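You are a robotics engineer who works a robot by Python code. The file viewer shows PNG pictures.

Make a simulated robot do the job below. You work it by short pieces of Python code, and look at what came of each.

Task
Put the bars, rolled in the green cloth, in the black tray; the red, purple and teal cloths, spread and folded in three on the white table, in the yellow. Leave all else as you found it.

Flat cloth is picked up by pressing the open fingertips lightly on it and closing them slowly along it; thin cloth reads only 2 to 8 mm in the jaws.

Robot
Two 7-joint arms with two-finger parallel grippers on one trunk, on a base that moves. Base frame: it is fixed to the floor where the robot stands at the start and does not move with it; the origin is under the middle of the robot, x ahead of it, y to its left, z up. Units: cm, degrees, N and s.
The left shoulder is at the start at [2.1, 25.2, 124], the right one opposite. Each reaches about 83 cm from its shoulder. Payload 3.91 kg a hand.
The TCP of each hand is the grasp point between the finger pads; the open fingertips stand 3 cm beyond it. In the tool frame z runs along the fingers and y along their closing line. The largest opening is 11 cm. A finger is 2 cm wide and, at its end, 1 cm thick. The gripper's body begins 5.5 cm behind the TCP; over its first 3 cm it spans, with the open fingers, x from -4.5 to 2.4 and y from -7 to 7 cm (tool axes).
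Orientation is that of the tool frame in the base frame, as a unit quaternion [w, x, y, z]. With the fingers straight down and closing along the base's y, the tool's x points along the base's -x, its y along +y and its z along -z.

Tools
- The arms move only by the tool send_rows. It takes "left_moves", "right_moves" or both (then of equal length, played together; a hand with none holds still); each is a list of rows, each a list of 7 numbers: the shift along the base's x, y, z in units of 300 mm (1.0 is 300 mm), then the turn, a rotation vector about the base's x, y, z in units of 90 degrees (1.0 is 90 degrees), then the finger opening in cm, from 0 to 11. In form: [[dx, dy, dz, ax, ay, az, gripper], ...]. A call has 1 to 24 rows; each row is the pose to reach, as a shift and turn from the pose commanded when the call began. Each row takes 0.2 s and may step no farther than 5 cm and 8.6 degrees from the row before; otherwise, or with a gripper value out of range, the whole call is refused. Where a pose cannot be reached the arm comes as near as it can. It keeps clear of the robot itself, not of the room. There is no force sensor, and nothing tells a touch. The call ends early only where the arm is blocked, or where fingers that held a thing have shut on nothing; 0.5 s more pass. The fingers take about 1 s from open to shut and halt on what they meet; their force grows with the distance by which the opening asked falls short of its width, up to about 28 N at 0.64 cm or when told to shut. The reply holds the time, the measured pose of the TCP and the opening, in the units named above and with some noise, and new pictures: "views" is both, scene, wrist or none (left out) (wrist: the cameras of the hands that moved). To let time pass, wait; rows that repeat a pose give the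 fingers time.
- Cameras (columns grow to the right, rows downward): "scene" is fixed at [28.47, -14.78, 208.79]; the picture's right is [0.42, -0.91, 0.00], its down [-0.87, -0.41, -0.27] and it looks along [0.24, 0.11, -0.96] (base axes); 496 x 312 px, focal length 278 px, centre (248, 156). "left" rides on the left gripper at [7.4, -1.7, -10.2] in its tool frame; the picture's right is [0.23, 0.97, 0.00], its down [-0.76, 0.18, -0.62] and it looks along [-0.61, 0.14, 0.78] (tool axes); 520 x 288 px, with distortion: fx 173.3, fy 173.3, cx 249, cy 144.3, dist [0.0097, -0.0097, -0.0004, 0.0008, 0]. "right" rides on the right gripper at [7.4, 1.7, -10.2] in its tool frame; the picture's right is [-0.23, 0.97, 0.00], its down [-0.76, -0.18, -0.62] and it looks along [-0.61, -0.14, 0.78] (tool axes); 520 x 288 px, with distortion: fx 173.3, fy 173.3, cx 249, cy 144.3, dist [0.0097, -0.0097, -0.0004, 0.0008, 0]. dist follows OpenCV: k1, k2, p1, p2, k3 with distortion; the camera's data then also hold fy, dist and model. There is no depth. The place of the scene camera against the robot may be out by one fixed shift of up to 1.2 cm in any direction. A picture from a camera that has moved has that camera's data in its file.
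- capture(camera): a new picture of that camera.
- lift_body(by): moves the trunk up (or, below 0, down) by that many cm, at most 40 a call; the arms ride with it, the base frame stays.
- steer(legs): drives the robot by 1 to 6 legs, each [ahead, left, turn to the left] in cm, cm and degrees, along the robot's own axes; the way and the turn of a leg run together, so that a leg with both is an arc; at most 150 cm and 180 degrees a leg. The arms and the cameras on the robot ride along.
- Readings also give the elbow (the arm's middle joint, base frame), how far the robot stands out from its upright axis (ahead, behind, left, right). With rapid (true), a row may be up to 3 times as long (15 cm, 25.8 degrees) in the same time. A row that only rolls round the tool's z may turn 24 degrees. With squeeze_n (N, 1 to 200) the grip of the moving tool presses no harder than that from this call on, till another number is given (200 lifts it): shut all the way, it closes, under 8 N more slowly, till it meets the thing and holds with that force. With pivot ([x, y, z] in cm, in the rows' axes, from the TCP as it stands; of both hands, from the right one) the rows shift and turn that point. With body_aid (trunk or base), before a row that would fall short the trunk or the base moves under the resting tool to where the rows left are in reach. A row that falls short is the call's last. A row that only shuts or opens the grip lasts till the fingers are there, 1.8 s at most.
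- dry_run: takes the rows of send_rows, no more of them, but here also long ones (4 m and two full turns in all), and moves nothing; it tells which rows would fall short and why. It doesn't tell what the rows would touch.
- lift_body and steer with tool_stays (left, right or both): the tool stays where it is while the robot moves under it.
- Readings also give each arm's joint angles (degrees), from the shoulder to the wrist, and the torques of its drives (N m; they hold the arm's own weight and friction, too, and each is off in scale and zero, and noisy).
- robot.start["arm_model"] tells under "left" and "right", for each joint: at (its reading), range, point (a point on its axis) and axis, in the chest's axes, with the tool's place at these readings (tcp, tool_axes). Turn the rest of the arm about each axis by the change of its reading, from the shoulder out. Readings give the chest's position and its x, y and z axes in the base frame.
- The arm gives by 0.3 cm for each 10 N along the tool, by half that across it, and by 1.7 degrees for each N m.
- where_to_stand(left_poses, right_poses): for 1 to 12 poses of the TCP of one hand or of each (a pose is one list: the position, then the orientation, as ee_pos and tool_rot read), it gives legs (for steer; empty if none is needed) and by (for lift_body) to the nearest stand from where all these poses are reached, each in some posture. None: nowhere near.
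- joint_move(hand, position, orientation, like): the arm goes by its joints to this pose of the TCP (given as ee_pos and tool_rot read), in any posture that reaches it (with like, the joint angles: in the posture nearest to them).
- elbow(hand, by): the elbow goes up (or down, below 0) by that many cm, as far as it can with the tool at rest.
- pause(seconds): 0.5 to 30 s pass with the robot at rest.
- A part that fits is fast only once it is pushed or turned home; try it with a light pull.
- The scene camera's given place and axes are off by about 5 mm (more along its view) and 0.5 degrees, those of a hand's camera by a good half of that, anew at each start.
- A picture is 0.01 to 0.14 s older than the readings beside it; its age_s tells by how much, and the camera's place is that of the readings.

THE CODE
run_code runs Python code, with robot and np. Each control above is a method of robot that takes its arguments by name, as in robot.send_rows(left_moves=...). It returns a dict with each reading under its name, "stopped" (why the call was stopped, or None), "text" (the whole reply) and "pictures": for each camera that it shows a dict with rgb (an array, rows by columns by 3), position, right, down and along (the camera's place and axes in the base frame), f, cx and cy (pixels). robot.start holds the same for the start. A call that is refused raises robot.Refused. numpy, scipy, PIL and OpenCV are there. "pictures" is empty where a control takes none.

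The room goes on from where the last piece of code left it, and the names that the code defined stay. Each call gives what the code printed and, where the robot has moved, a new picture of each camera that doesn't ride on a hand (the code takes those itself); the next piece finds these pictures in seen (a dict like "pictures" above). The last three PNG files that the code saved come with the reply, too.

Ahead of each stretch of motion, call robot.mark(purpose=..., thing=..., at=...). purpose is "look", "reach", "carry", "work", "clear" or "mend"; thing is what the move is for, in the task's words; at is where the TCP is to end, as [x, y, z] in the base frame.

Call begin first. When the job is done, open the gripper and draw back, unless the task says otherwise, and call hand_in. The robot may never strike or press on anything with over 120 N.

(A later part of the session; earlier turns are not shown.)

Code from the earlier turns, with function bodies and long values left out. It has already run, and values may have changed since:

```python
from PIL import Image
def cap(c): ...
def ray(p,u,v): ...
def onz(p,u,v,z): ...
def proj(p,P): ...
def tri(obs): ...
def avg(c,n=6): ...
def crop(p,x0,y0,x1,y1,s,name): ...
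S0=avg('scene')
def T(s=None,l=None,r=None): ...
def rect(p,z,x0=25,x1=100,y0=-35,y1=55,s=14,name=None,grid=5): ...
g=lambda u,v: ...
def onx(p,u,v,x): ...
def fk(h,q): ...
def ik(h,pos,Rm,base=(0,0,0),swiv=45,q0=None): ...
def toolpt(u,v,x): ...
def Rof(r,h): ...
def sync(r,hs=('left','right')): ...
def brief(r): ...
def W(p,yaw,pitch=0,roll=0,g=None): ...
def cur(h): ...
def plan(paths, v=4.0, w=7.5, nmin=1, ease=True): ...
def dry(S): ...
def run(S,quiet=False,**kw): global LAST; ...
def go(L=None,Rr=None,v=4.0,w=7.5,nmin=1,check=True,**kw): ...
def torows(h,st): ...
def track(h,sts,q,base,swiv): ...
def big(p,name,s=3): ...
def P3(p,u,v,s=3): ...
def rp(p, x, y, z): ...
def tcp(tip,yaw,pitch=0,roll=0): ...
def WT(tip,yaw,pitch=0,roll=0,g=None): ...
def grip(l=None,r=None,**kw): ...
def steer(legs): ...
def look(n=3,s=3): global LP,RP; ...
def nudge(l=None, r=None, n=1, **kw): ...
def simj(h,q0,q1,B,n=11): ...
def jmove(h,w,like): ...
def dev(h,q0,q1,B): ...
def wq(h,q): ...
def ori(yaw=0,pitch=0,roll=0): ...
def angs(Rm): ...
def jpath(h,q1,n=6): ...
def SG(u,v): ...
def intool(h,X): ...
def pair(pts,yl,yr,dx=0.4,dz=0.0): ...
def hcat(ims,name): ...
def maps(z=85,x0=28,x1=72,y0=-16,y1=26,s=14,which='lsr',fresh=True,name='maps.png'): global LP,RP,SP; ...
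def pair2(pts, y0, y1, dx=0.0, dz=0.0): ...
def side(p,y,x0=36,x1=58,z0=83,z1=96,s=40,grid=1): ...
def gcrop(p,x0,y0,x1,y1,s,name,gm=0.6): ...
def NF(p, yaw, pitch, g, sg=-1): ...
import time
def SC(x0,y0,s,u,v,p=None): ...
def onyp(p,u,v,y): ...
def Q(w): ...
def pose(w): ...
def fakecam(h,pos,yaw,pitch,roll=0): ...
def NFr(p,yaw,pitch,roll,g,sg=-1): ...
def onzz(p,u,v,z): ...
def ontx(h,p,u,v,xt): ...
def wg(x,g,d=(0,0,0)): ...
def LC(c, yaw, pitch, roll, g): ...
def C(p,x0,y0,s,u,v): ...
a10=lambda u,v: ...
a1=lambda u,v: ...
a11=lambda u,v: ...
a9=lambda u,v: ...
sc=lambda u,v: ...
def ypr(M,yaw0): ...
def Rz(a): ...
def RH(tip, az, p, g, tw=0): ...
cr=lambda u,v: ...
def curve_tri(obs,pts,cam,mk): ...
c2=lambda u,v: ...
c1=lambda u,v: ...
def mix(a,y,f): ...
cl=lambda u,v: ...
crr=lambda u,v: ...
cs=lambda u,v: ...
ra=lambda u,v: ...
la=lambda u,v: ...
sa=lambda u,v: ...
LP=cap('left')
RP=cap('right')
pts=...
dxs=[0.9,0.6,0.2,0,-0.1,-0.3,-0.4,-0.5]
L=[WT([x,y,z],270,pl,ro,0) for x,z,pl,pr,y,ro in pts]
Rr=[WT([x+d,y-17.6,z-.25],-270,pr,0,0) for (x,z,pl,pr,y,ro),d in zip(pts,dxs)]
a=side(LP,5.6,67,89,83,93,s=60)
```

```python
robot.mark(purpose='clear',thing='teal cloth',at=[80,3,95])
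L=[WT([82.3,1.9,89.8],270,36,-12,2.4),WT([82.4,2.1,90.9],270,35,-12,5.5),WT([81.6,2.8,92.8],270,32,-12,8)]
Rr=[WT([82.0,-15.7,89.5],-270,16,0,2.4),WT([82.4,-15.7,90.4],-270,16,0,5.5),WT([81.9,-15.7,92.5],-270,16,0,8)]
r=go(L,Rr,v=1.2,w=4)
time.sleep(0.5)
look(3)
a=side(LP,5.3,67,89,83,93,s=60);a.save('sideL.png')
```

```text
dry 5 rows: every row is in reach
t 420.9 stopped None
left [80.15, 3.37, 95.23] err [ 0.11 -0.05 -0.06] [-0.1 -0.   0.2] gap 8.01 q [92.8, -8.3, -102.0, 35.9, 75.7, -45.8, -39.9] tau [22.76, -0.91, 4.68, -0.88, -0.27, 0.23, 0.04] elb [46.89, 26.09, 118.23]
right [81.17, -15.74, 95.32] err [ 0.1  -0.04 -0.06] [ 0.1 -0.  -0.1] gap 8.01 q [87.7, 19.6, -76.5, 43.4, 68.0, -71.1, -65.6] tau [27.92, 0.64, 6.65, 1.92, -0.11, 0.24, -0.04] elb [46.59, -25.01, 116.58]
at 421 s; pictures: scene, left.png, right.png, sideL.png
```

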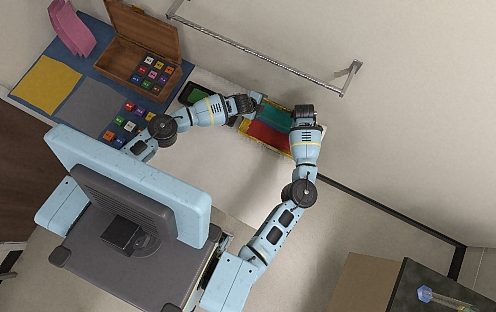

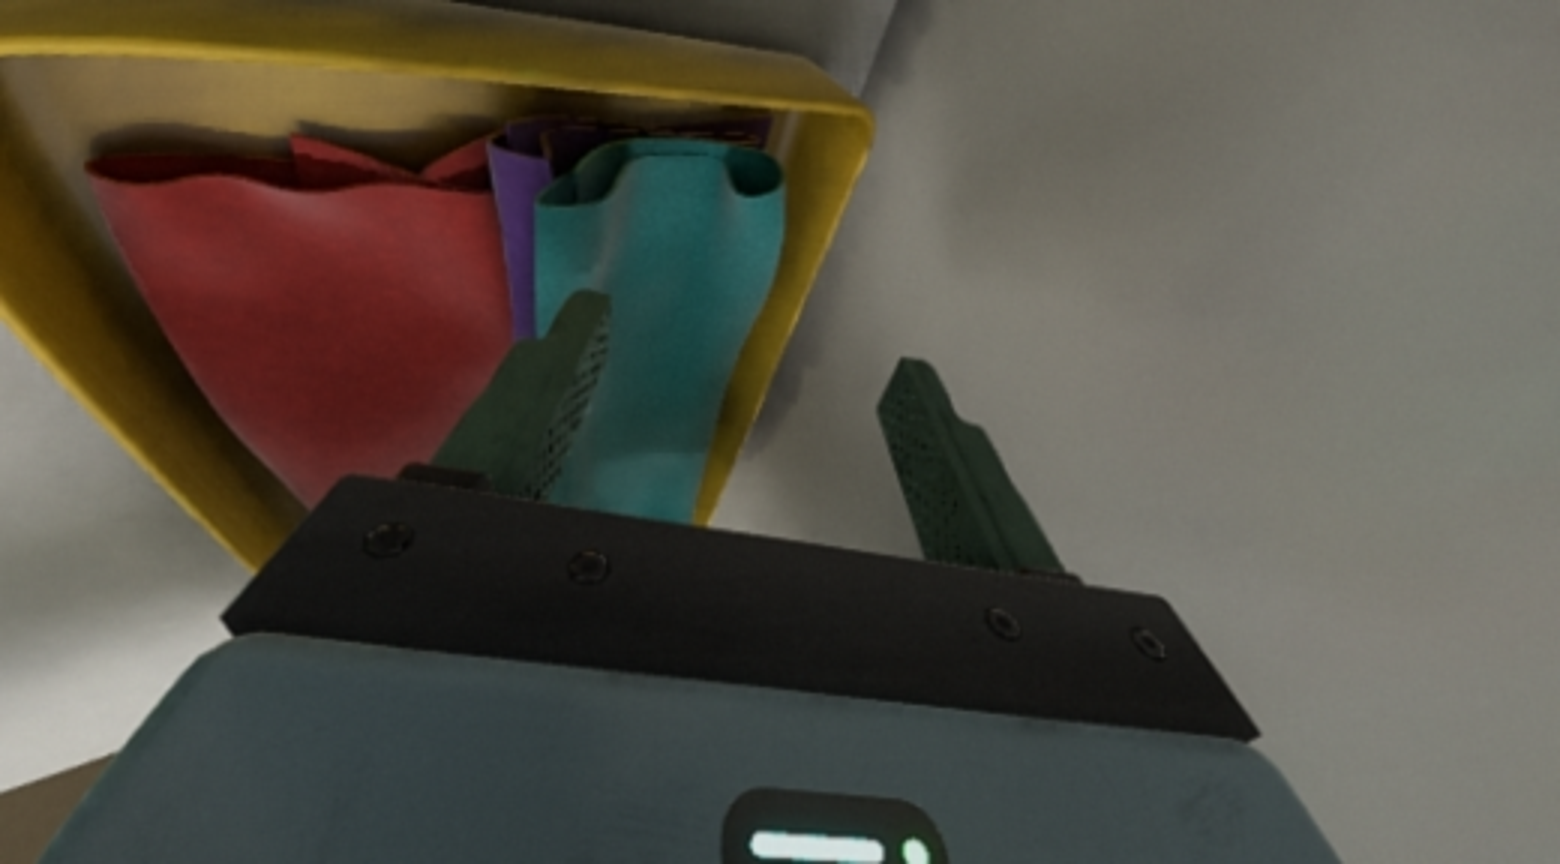

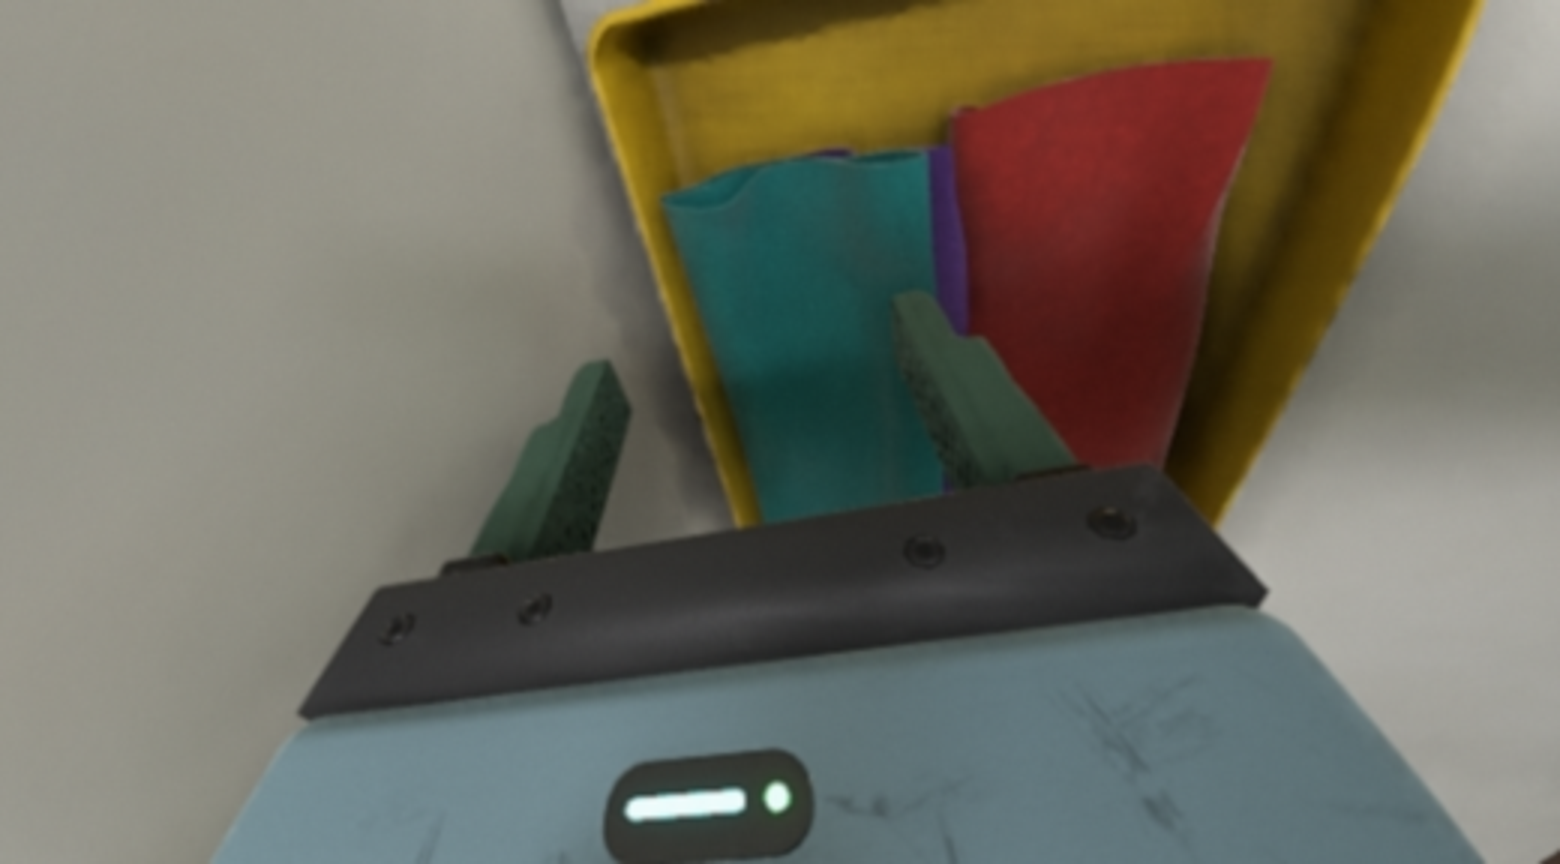

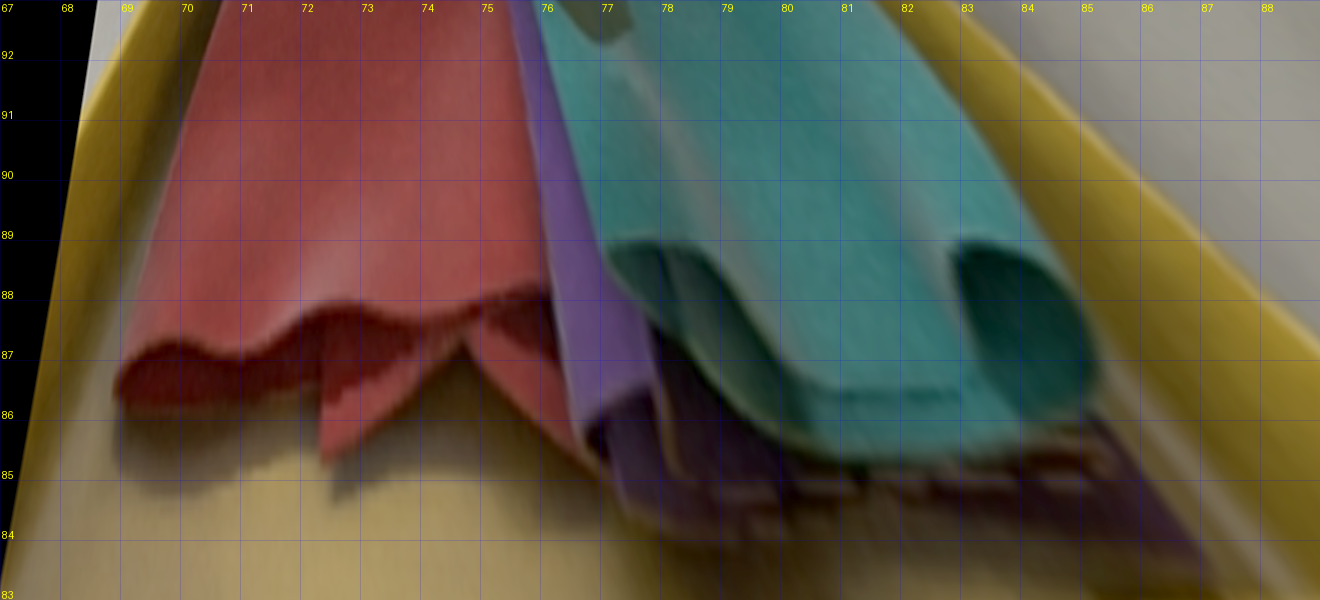

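```python
LP=avg('left',6);RP=avg('right',6);SP=avg('scene',6);LE,RE=LP,RP
hcat([rect(p,87.2,64,92,-26,12,s=13) for p in (LP,RP,SP)],'m2.png')
gcrop(LP,150,28,290,100,11,'a.png',0.5);gcrop(RP,205,30,345,100,11,'b.png',0.5)
```

```text
at 421 s; pictures: m2.png, a.png, b.png
```

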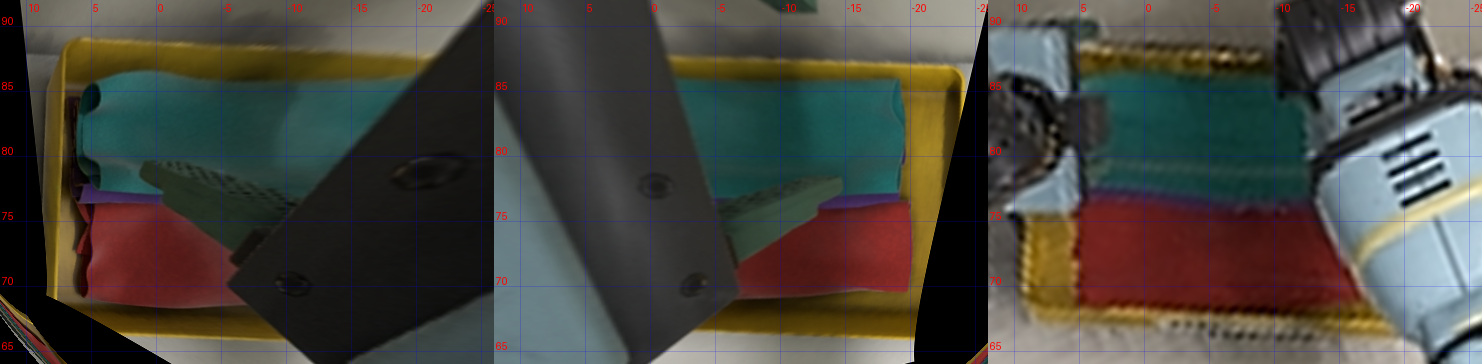

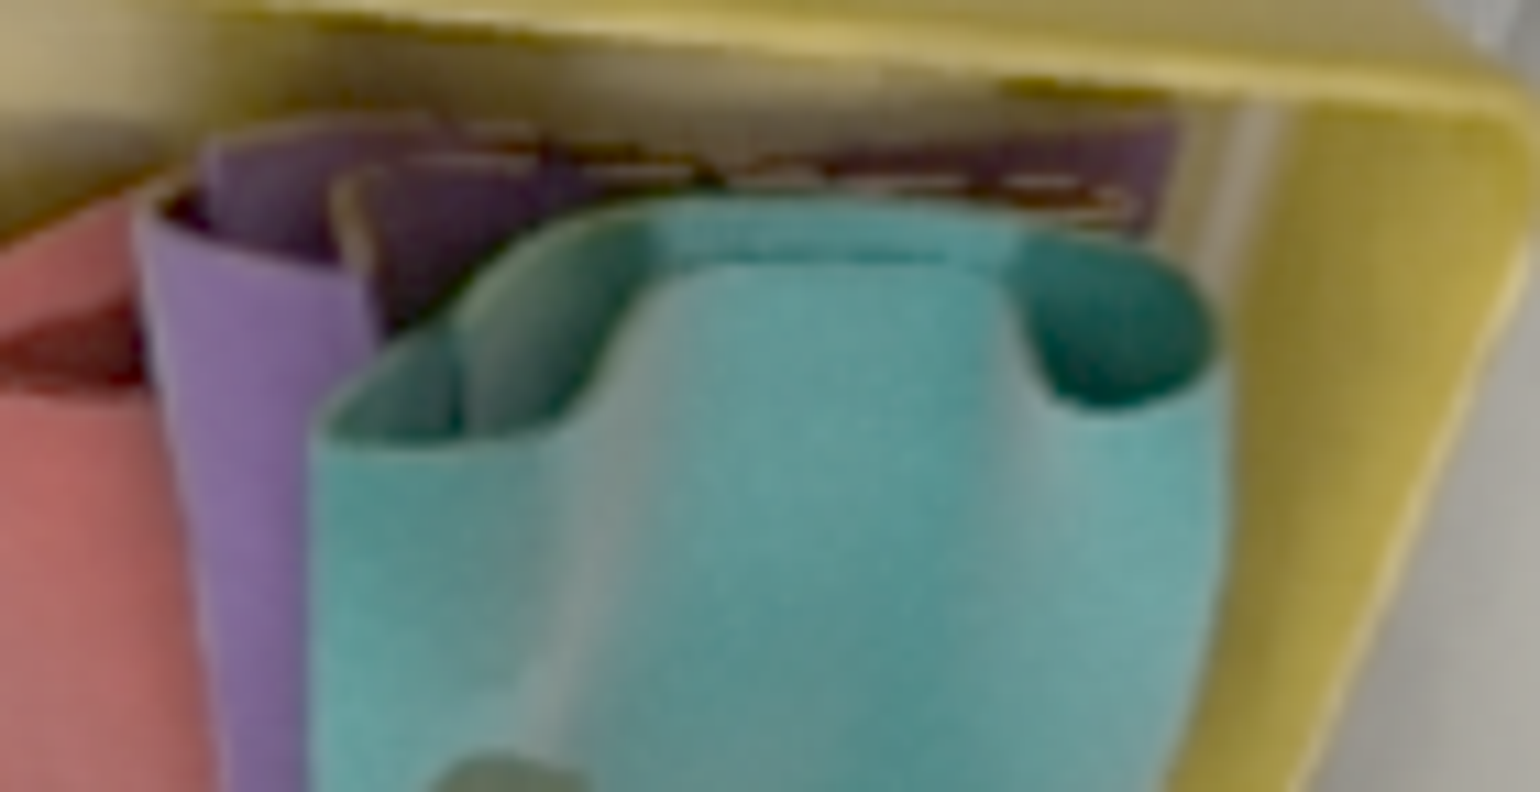

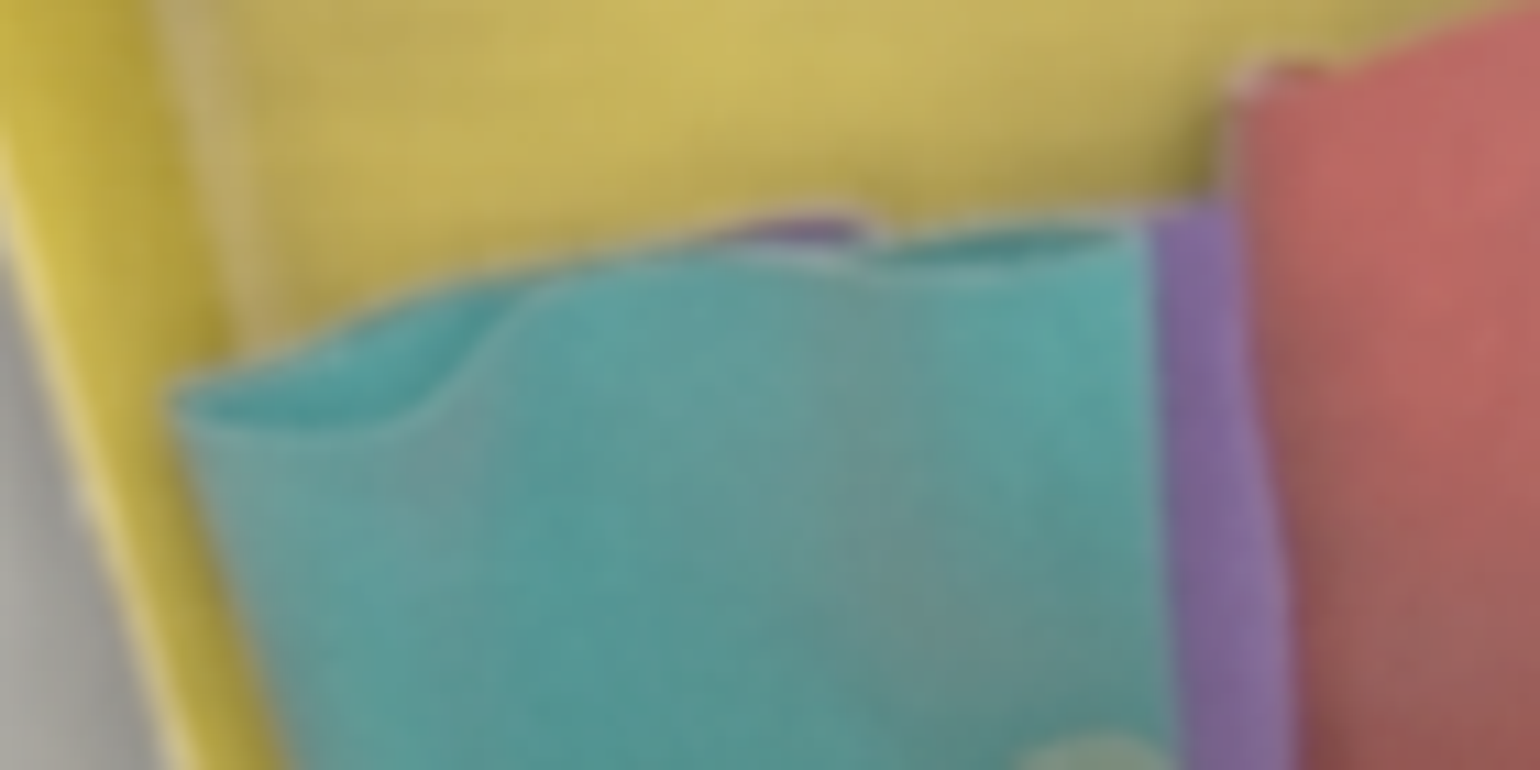

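```python
robot.mark(purpose='clear',thing='teal cloth',at=[52,17,108])
L=[WT([77,5,98],270,27,-10,8),WT([65,11,103],270,22,-5,8),WT([53,17,105],270,20,0,8)]
Rr=[WT([77.5,-16.5,97.8],-270,16,0,8),WT([65,-19,103],-270,18,0,8),WT([53,-22,105],-270,20,0,8)]
r=go(L,Rr,v=3.2,w=6)
time.sleep(0.5)
look(3);SP=avg('scene',6)
hcat([gcrop(S0,20,0,340,230,2,None,0.8),gcrop(SP,20,0,340,230,2,None,0.8)],'s.png')
```

```text
dry 11 rows: every row is in reach
t 423.5 stopped None
left [52.06, 16.97, 107.75] err [ 0.09 -0.03 -0.07] [ 0.  -0.2 -0.2] gap 8.01 q [118.7, 28.6, -103.9, 125.1, 78.1, -79.0, 7.8] tau [16.53, -0.31, 7.91, -1.62, -0.2, -0.29, -0.06] elb [44.41, 47.11, 132.03]
right [52.07, -21.98, 107.77] err [ 0.1   0.02 -0.05] [-0.1 -0.  -0.2] gap 8.01 q [88.8, 71.4, -71.6, 133.5, 73.1, -87.4, -28.7] tau [13.66, 2.01, 8.52, 0.14, -0.28, 0.08, -0.01] elb [28.5, -47.31, 121.91]
at 423 s; pictures: scene, left.png, right.png, s.png
```

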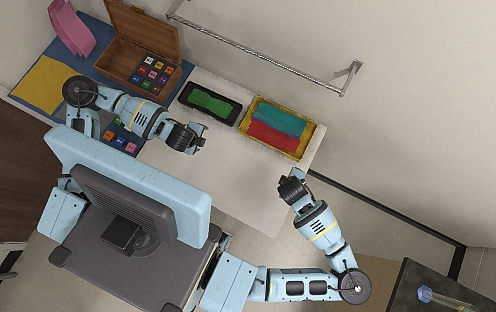

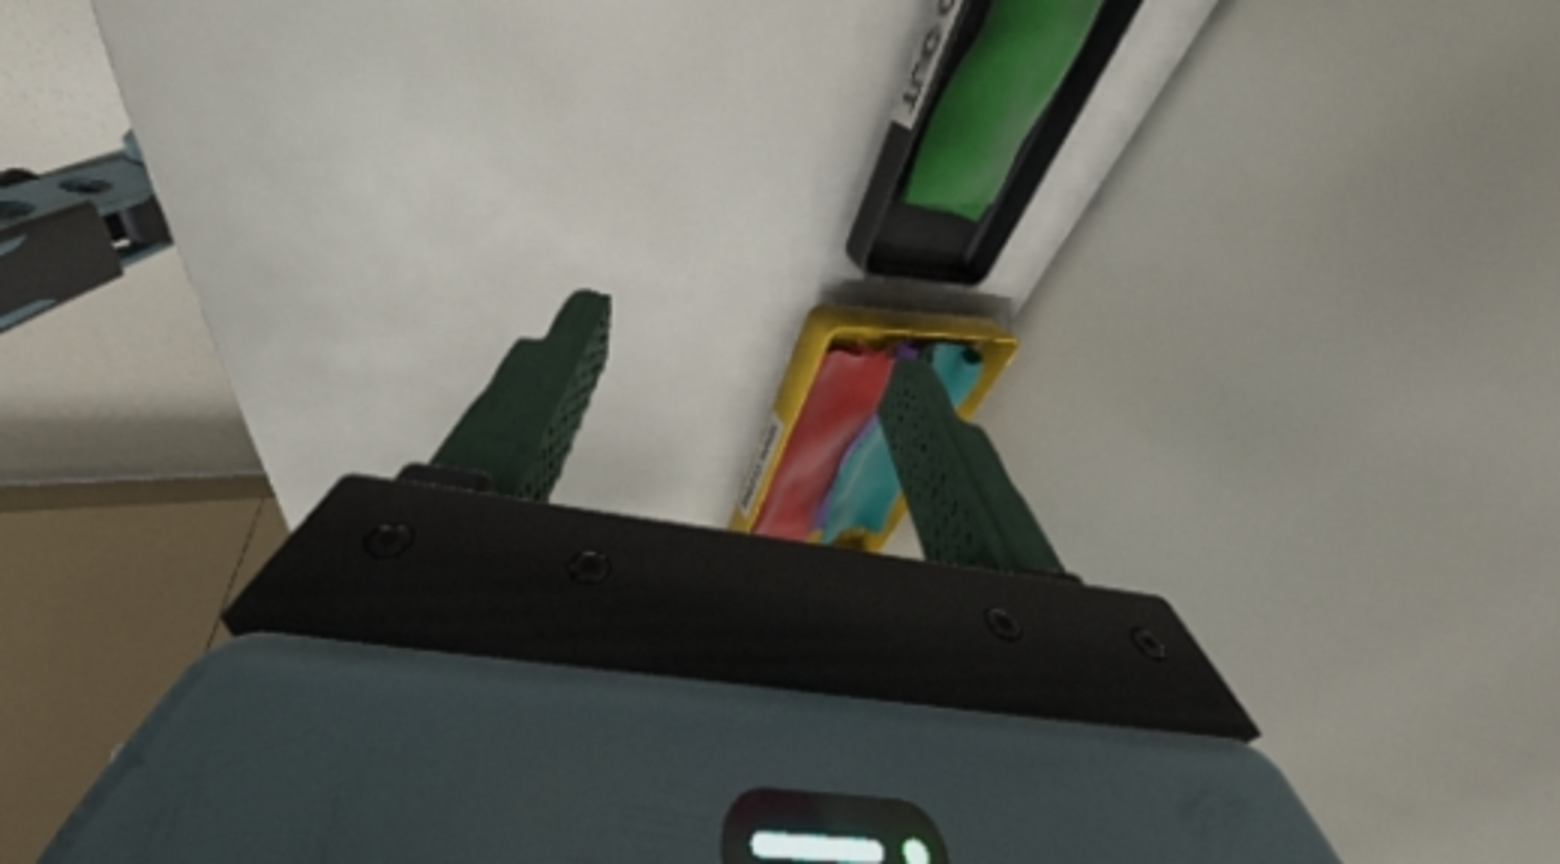

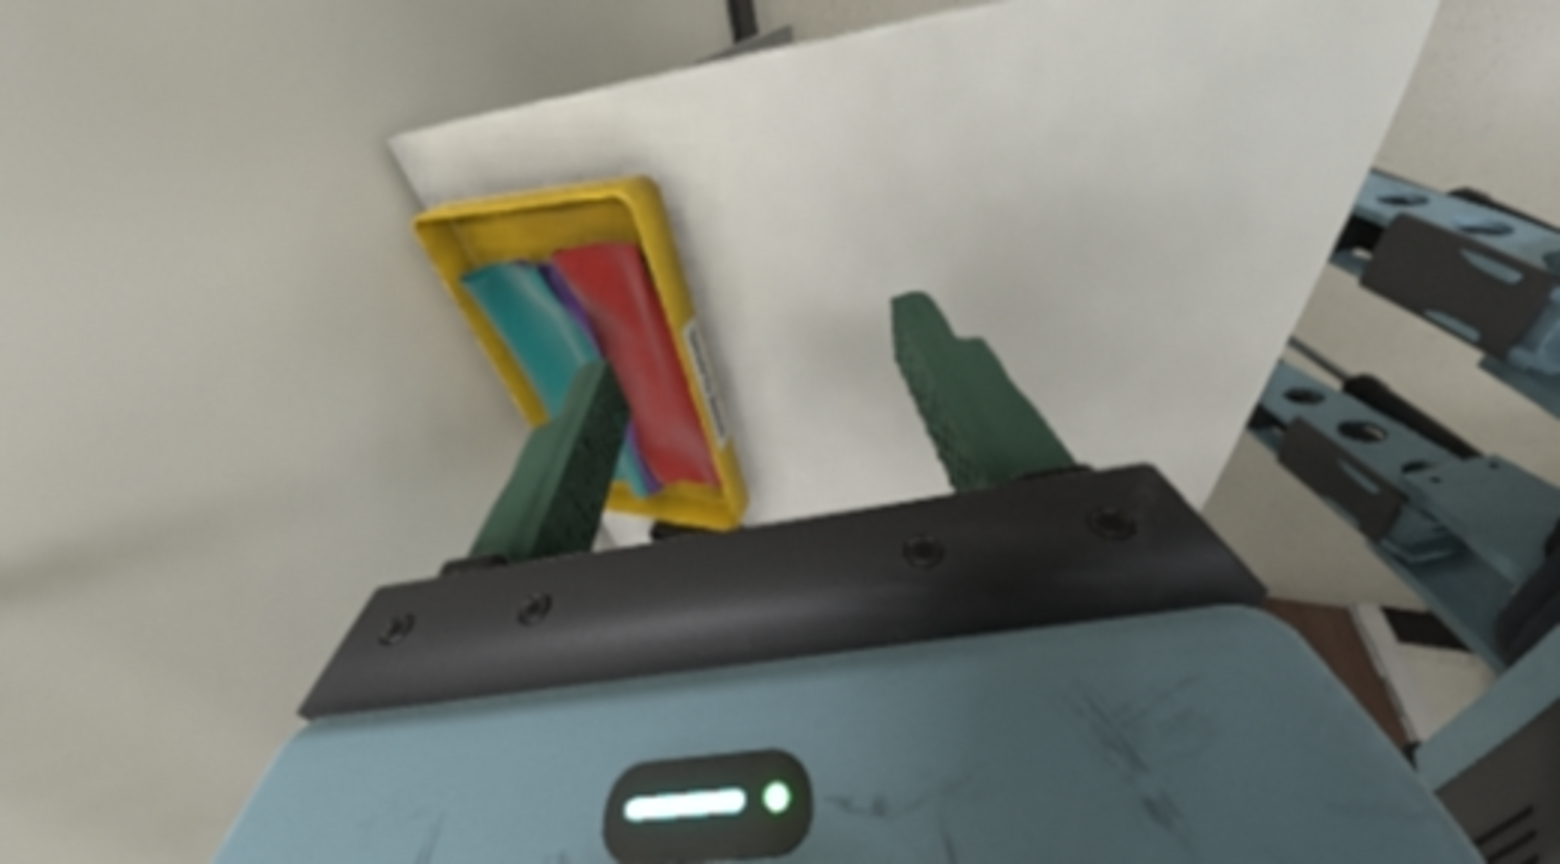

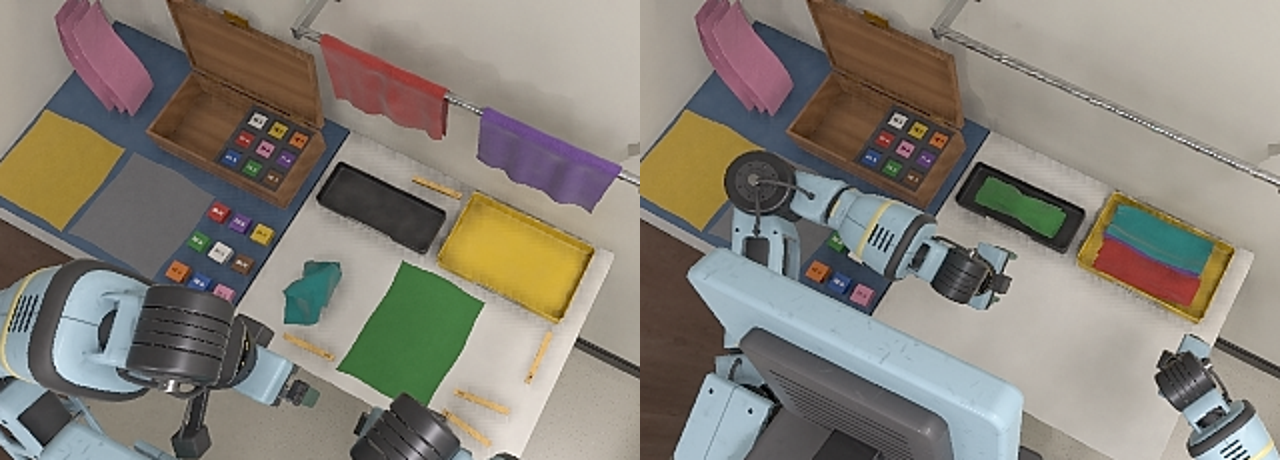

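```python
a=rect(S0,87.2,62,94,-28,48,s=19);b=rect(SP,87.2,62,94,-28,48,s=19)
o=Image.new('RGB',(a.width,a.height*2));o.paste(a,(0,0));o.paste(b,(0,a.height));o.save('m2.png')
hcat([gcrop(LP,235,95,345,190,7,None,0.6),gcrop(RP,130,50,255,180,6,None,0.6)],'a.png')
print('rim far-left',tri([P3(LP,1015,342),P3(LE,868,120)]),'rim far-right',tri([P3(RP,418,218),P3(RE,597,40)]))
```

```text
rim far-left (array([89.62,  6.62, 86.17]), [0.29, 0.29]) rim far-right (array([ 86.2 , -23.79,  87.49]), [0.05, 0.05])
at 423 s; pictures: m2.png, a.png
```

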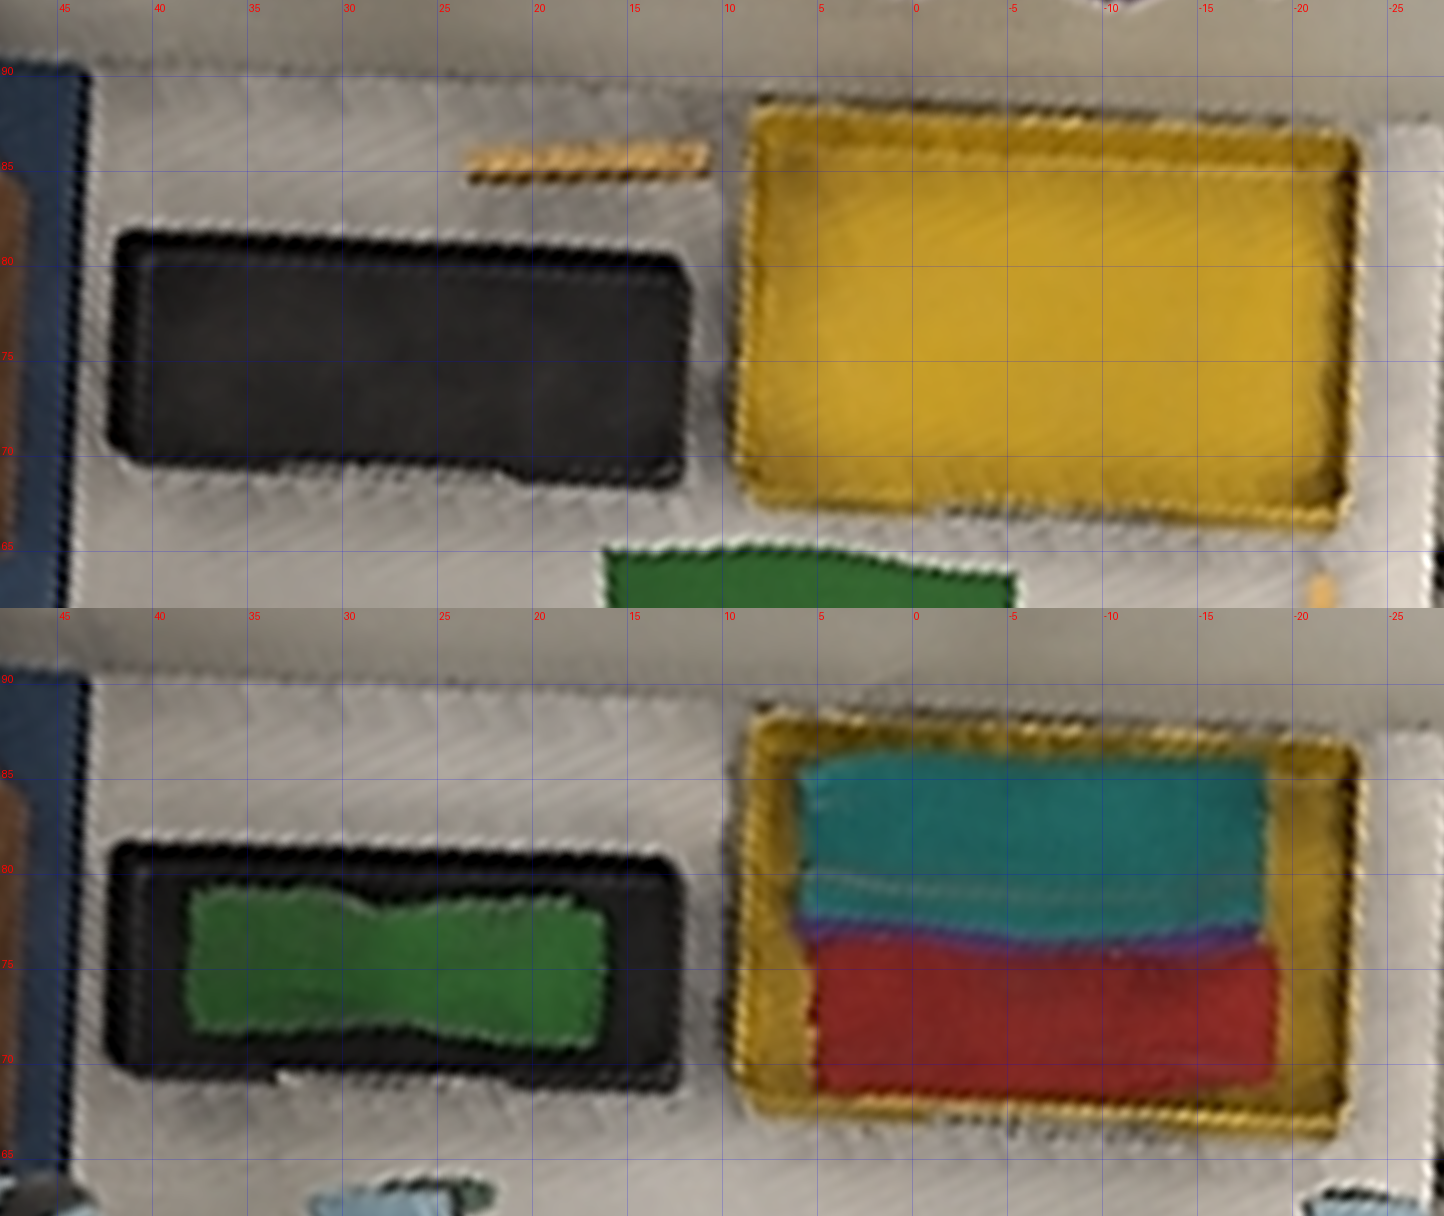

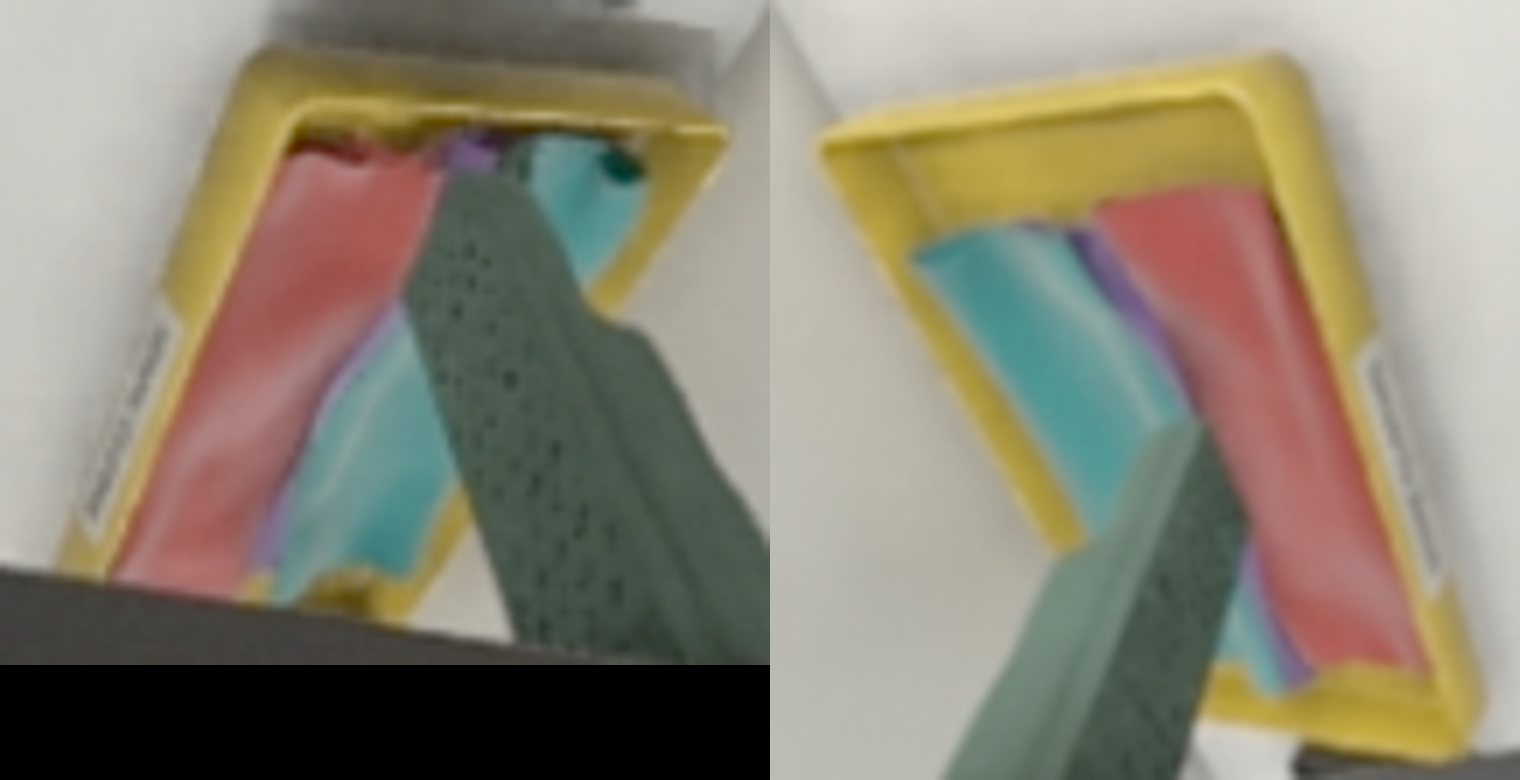

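Request:
hand_in()

```text
Handed in.
```

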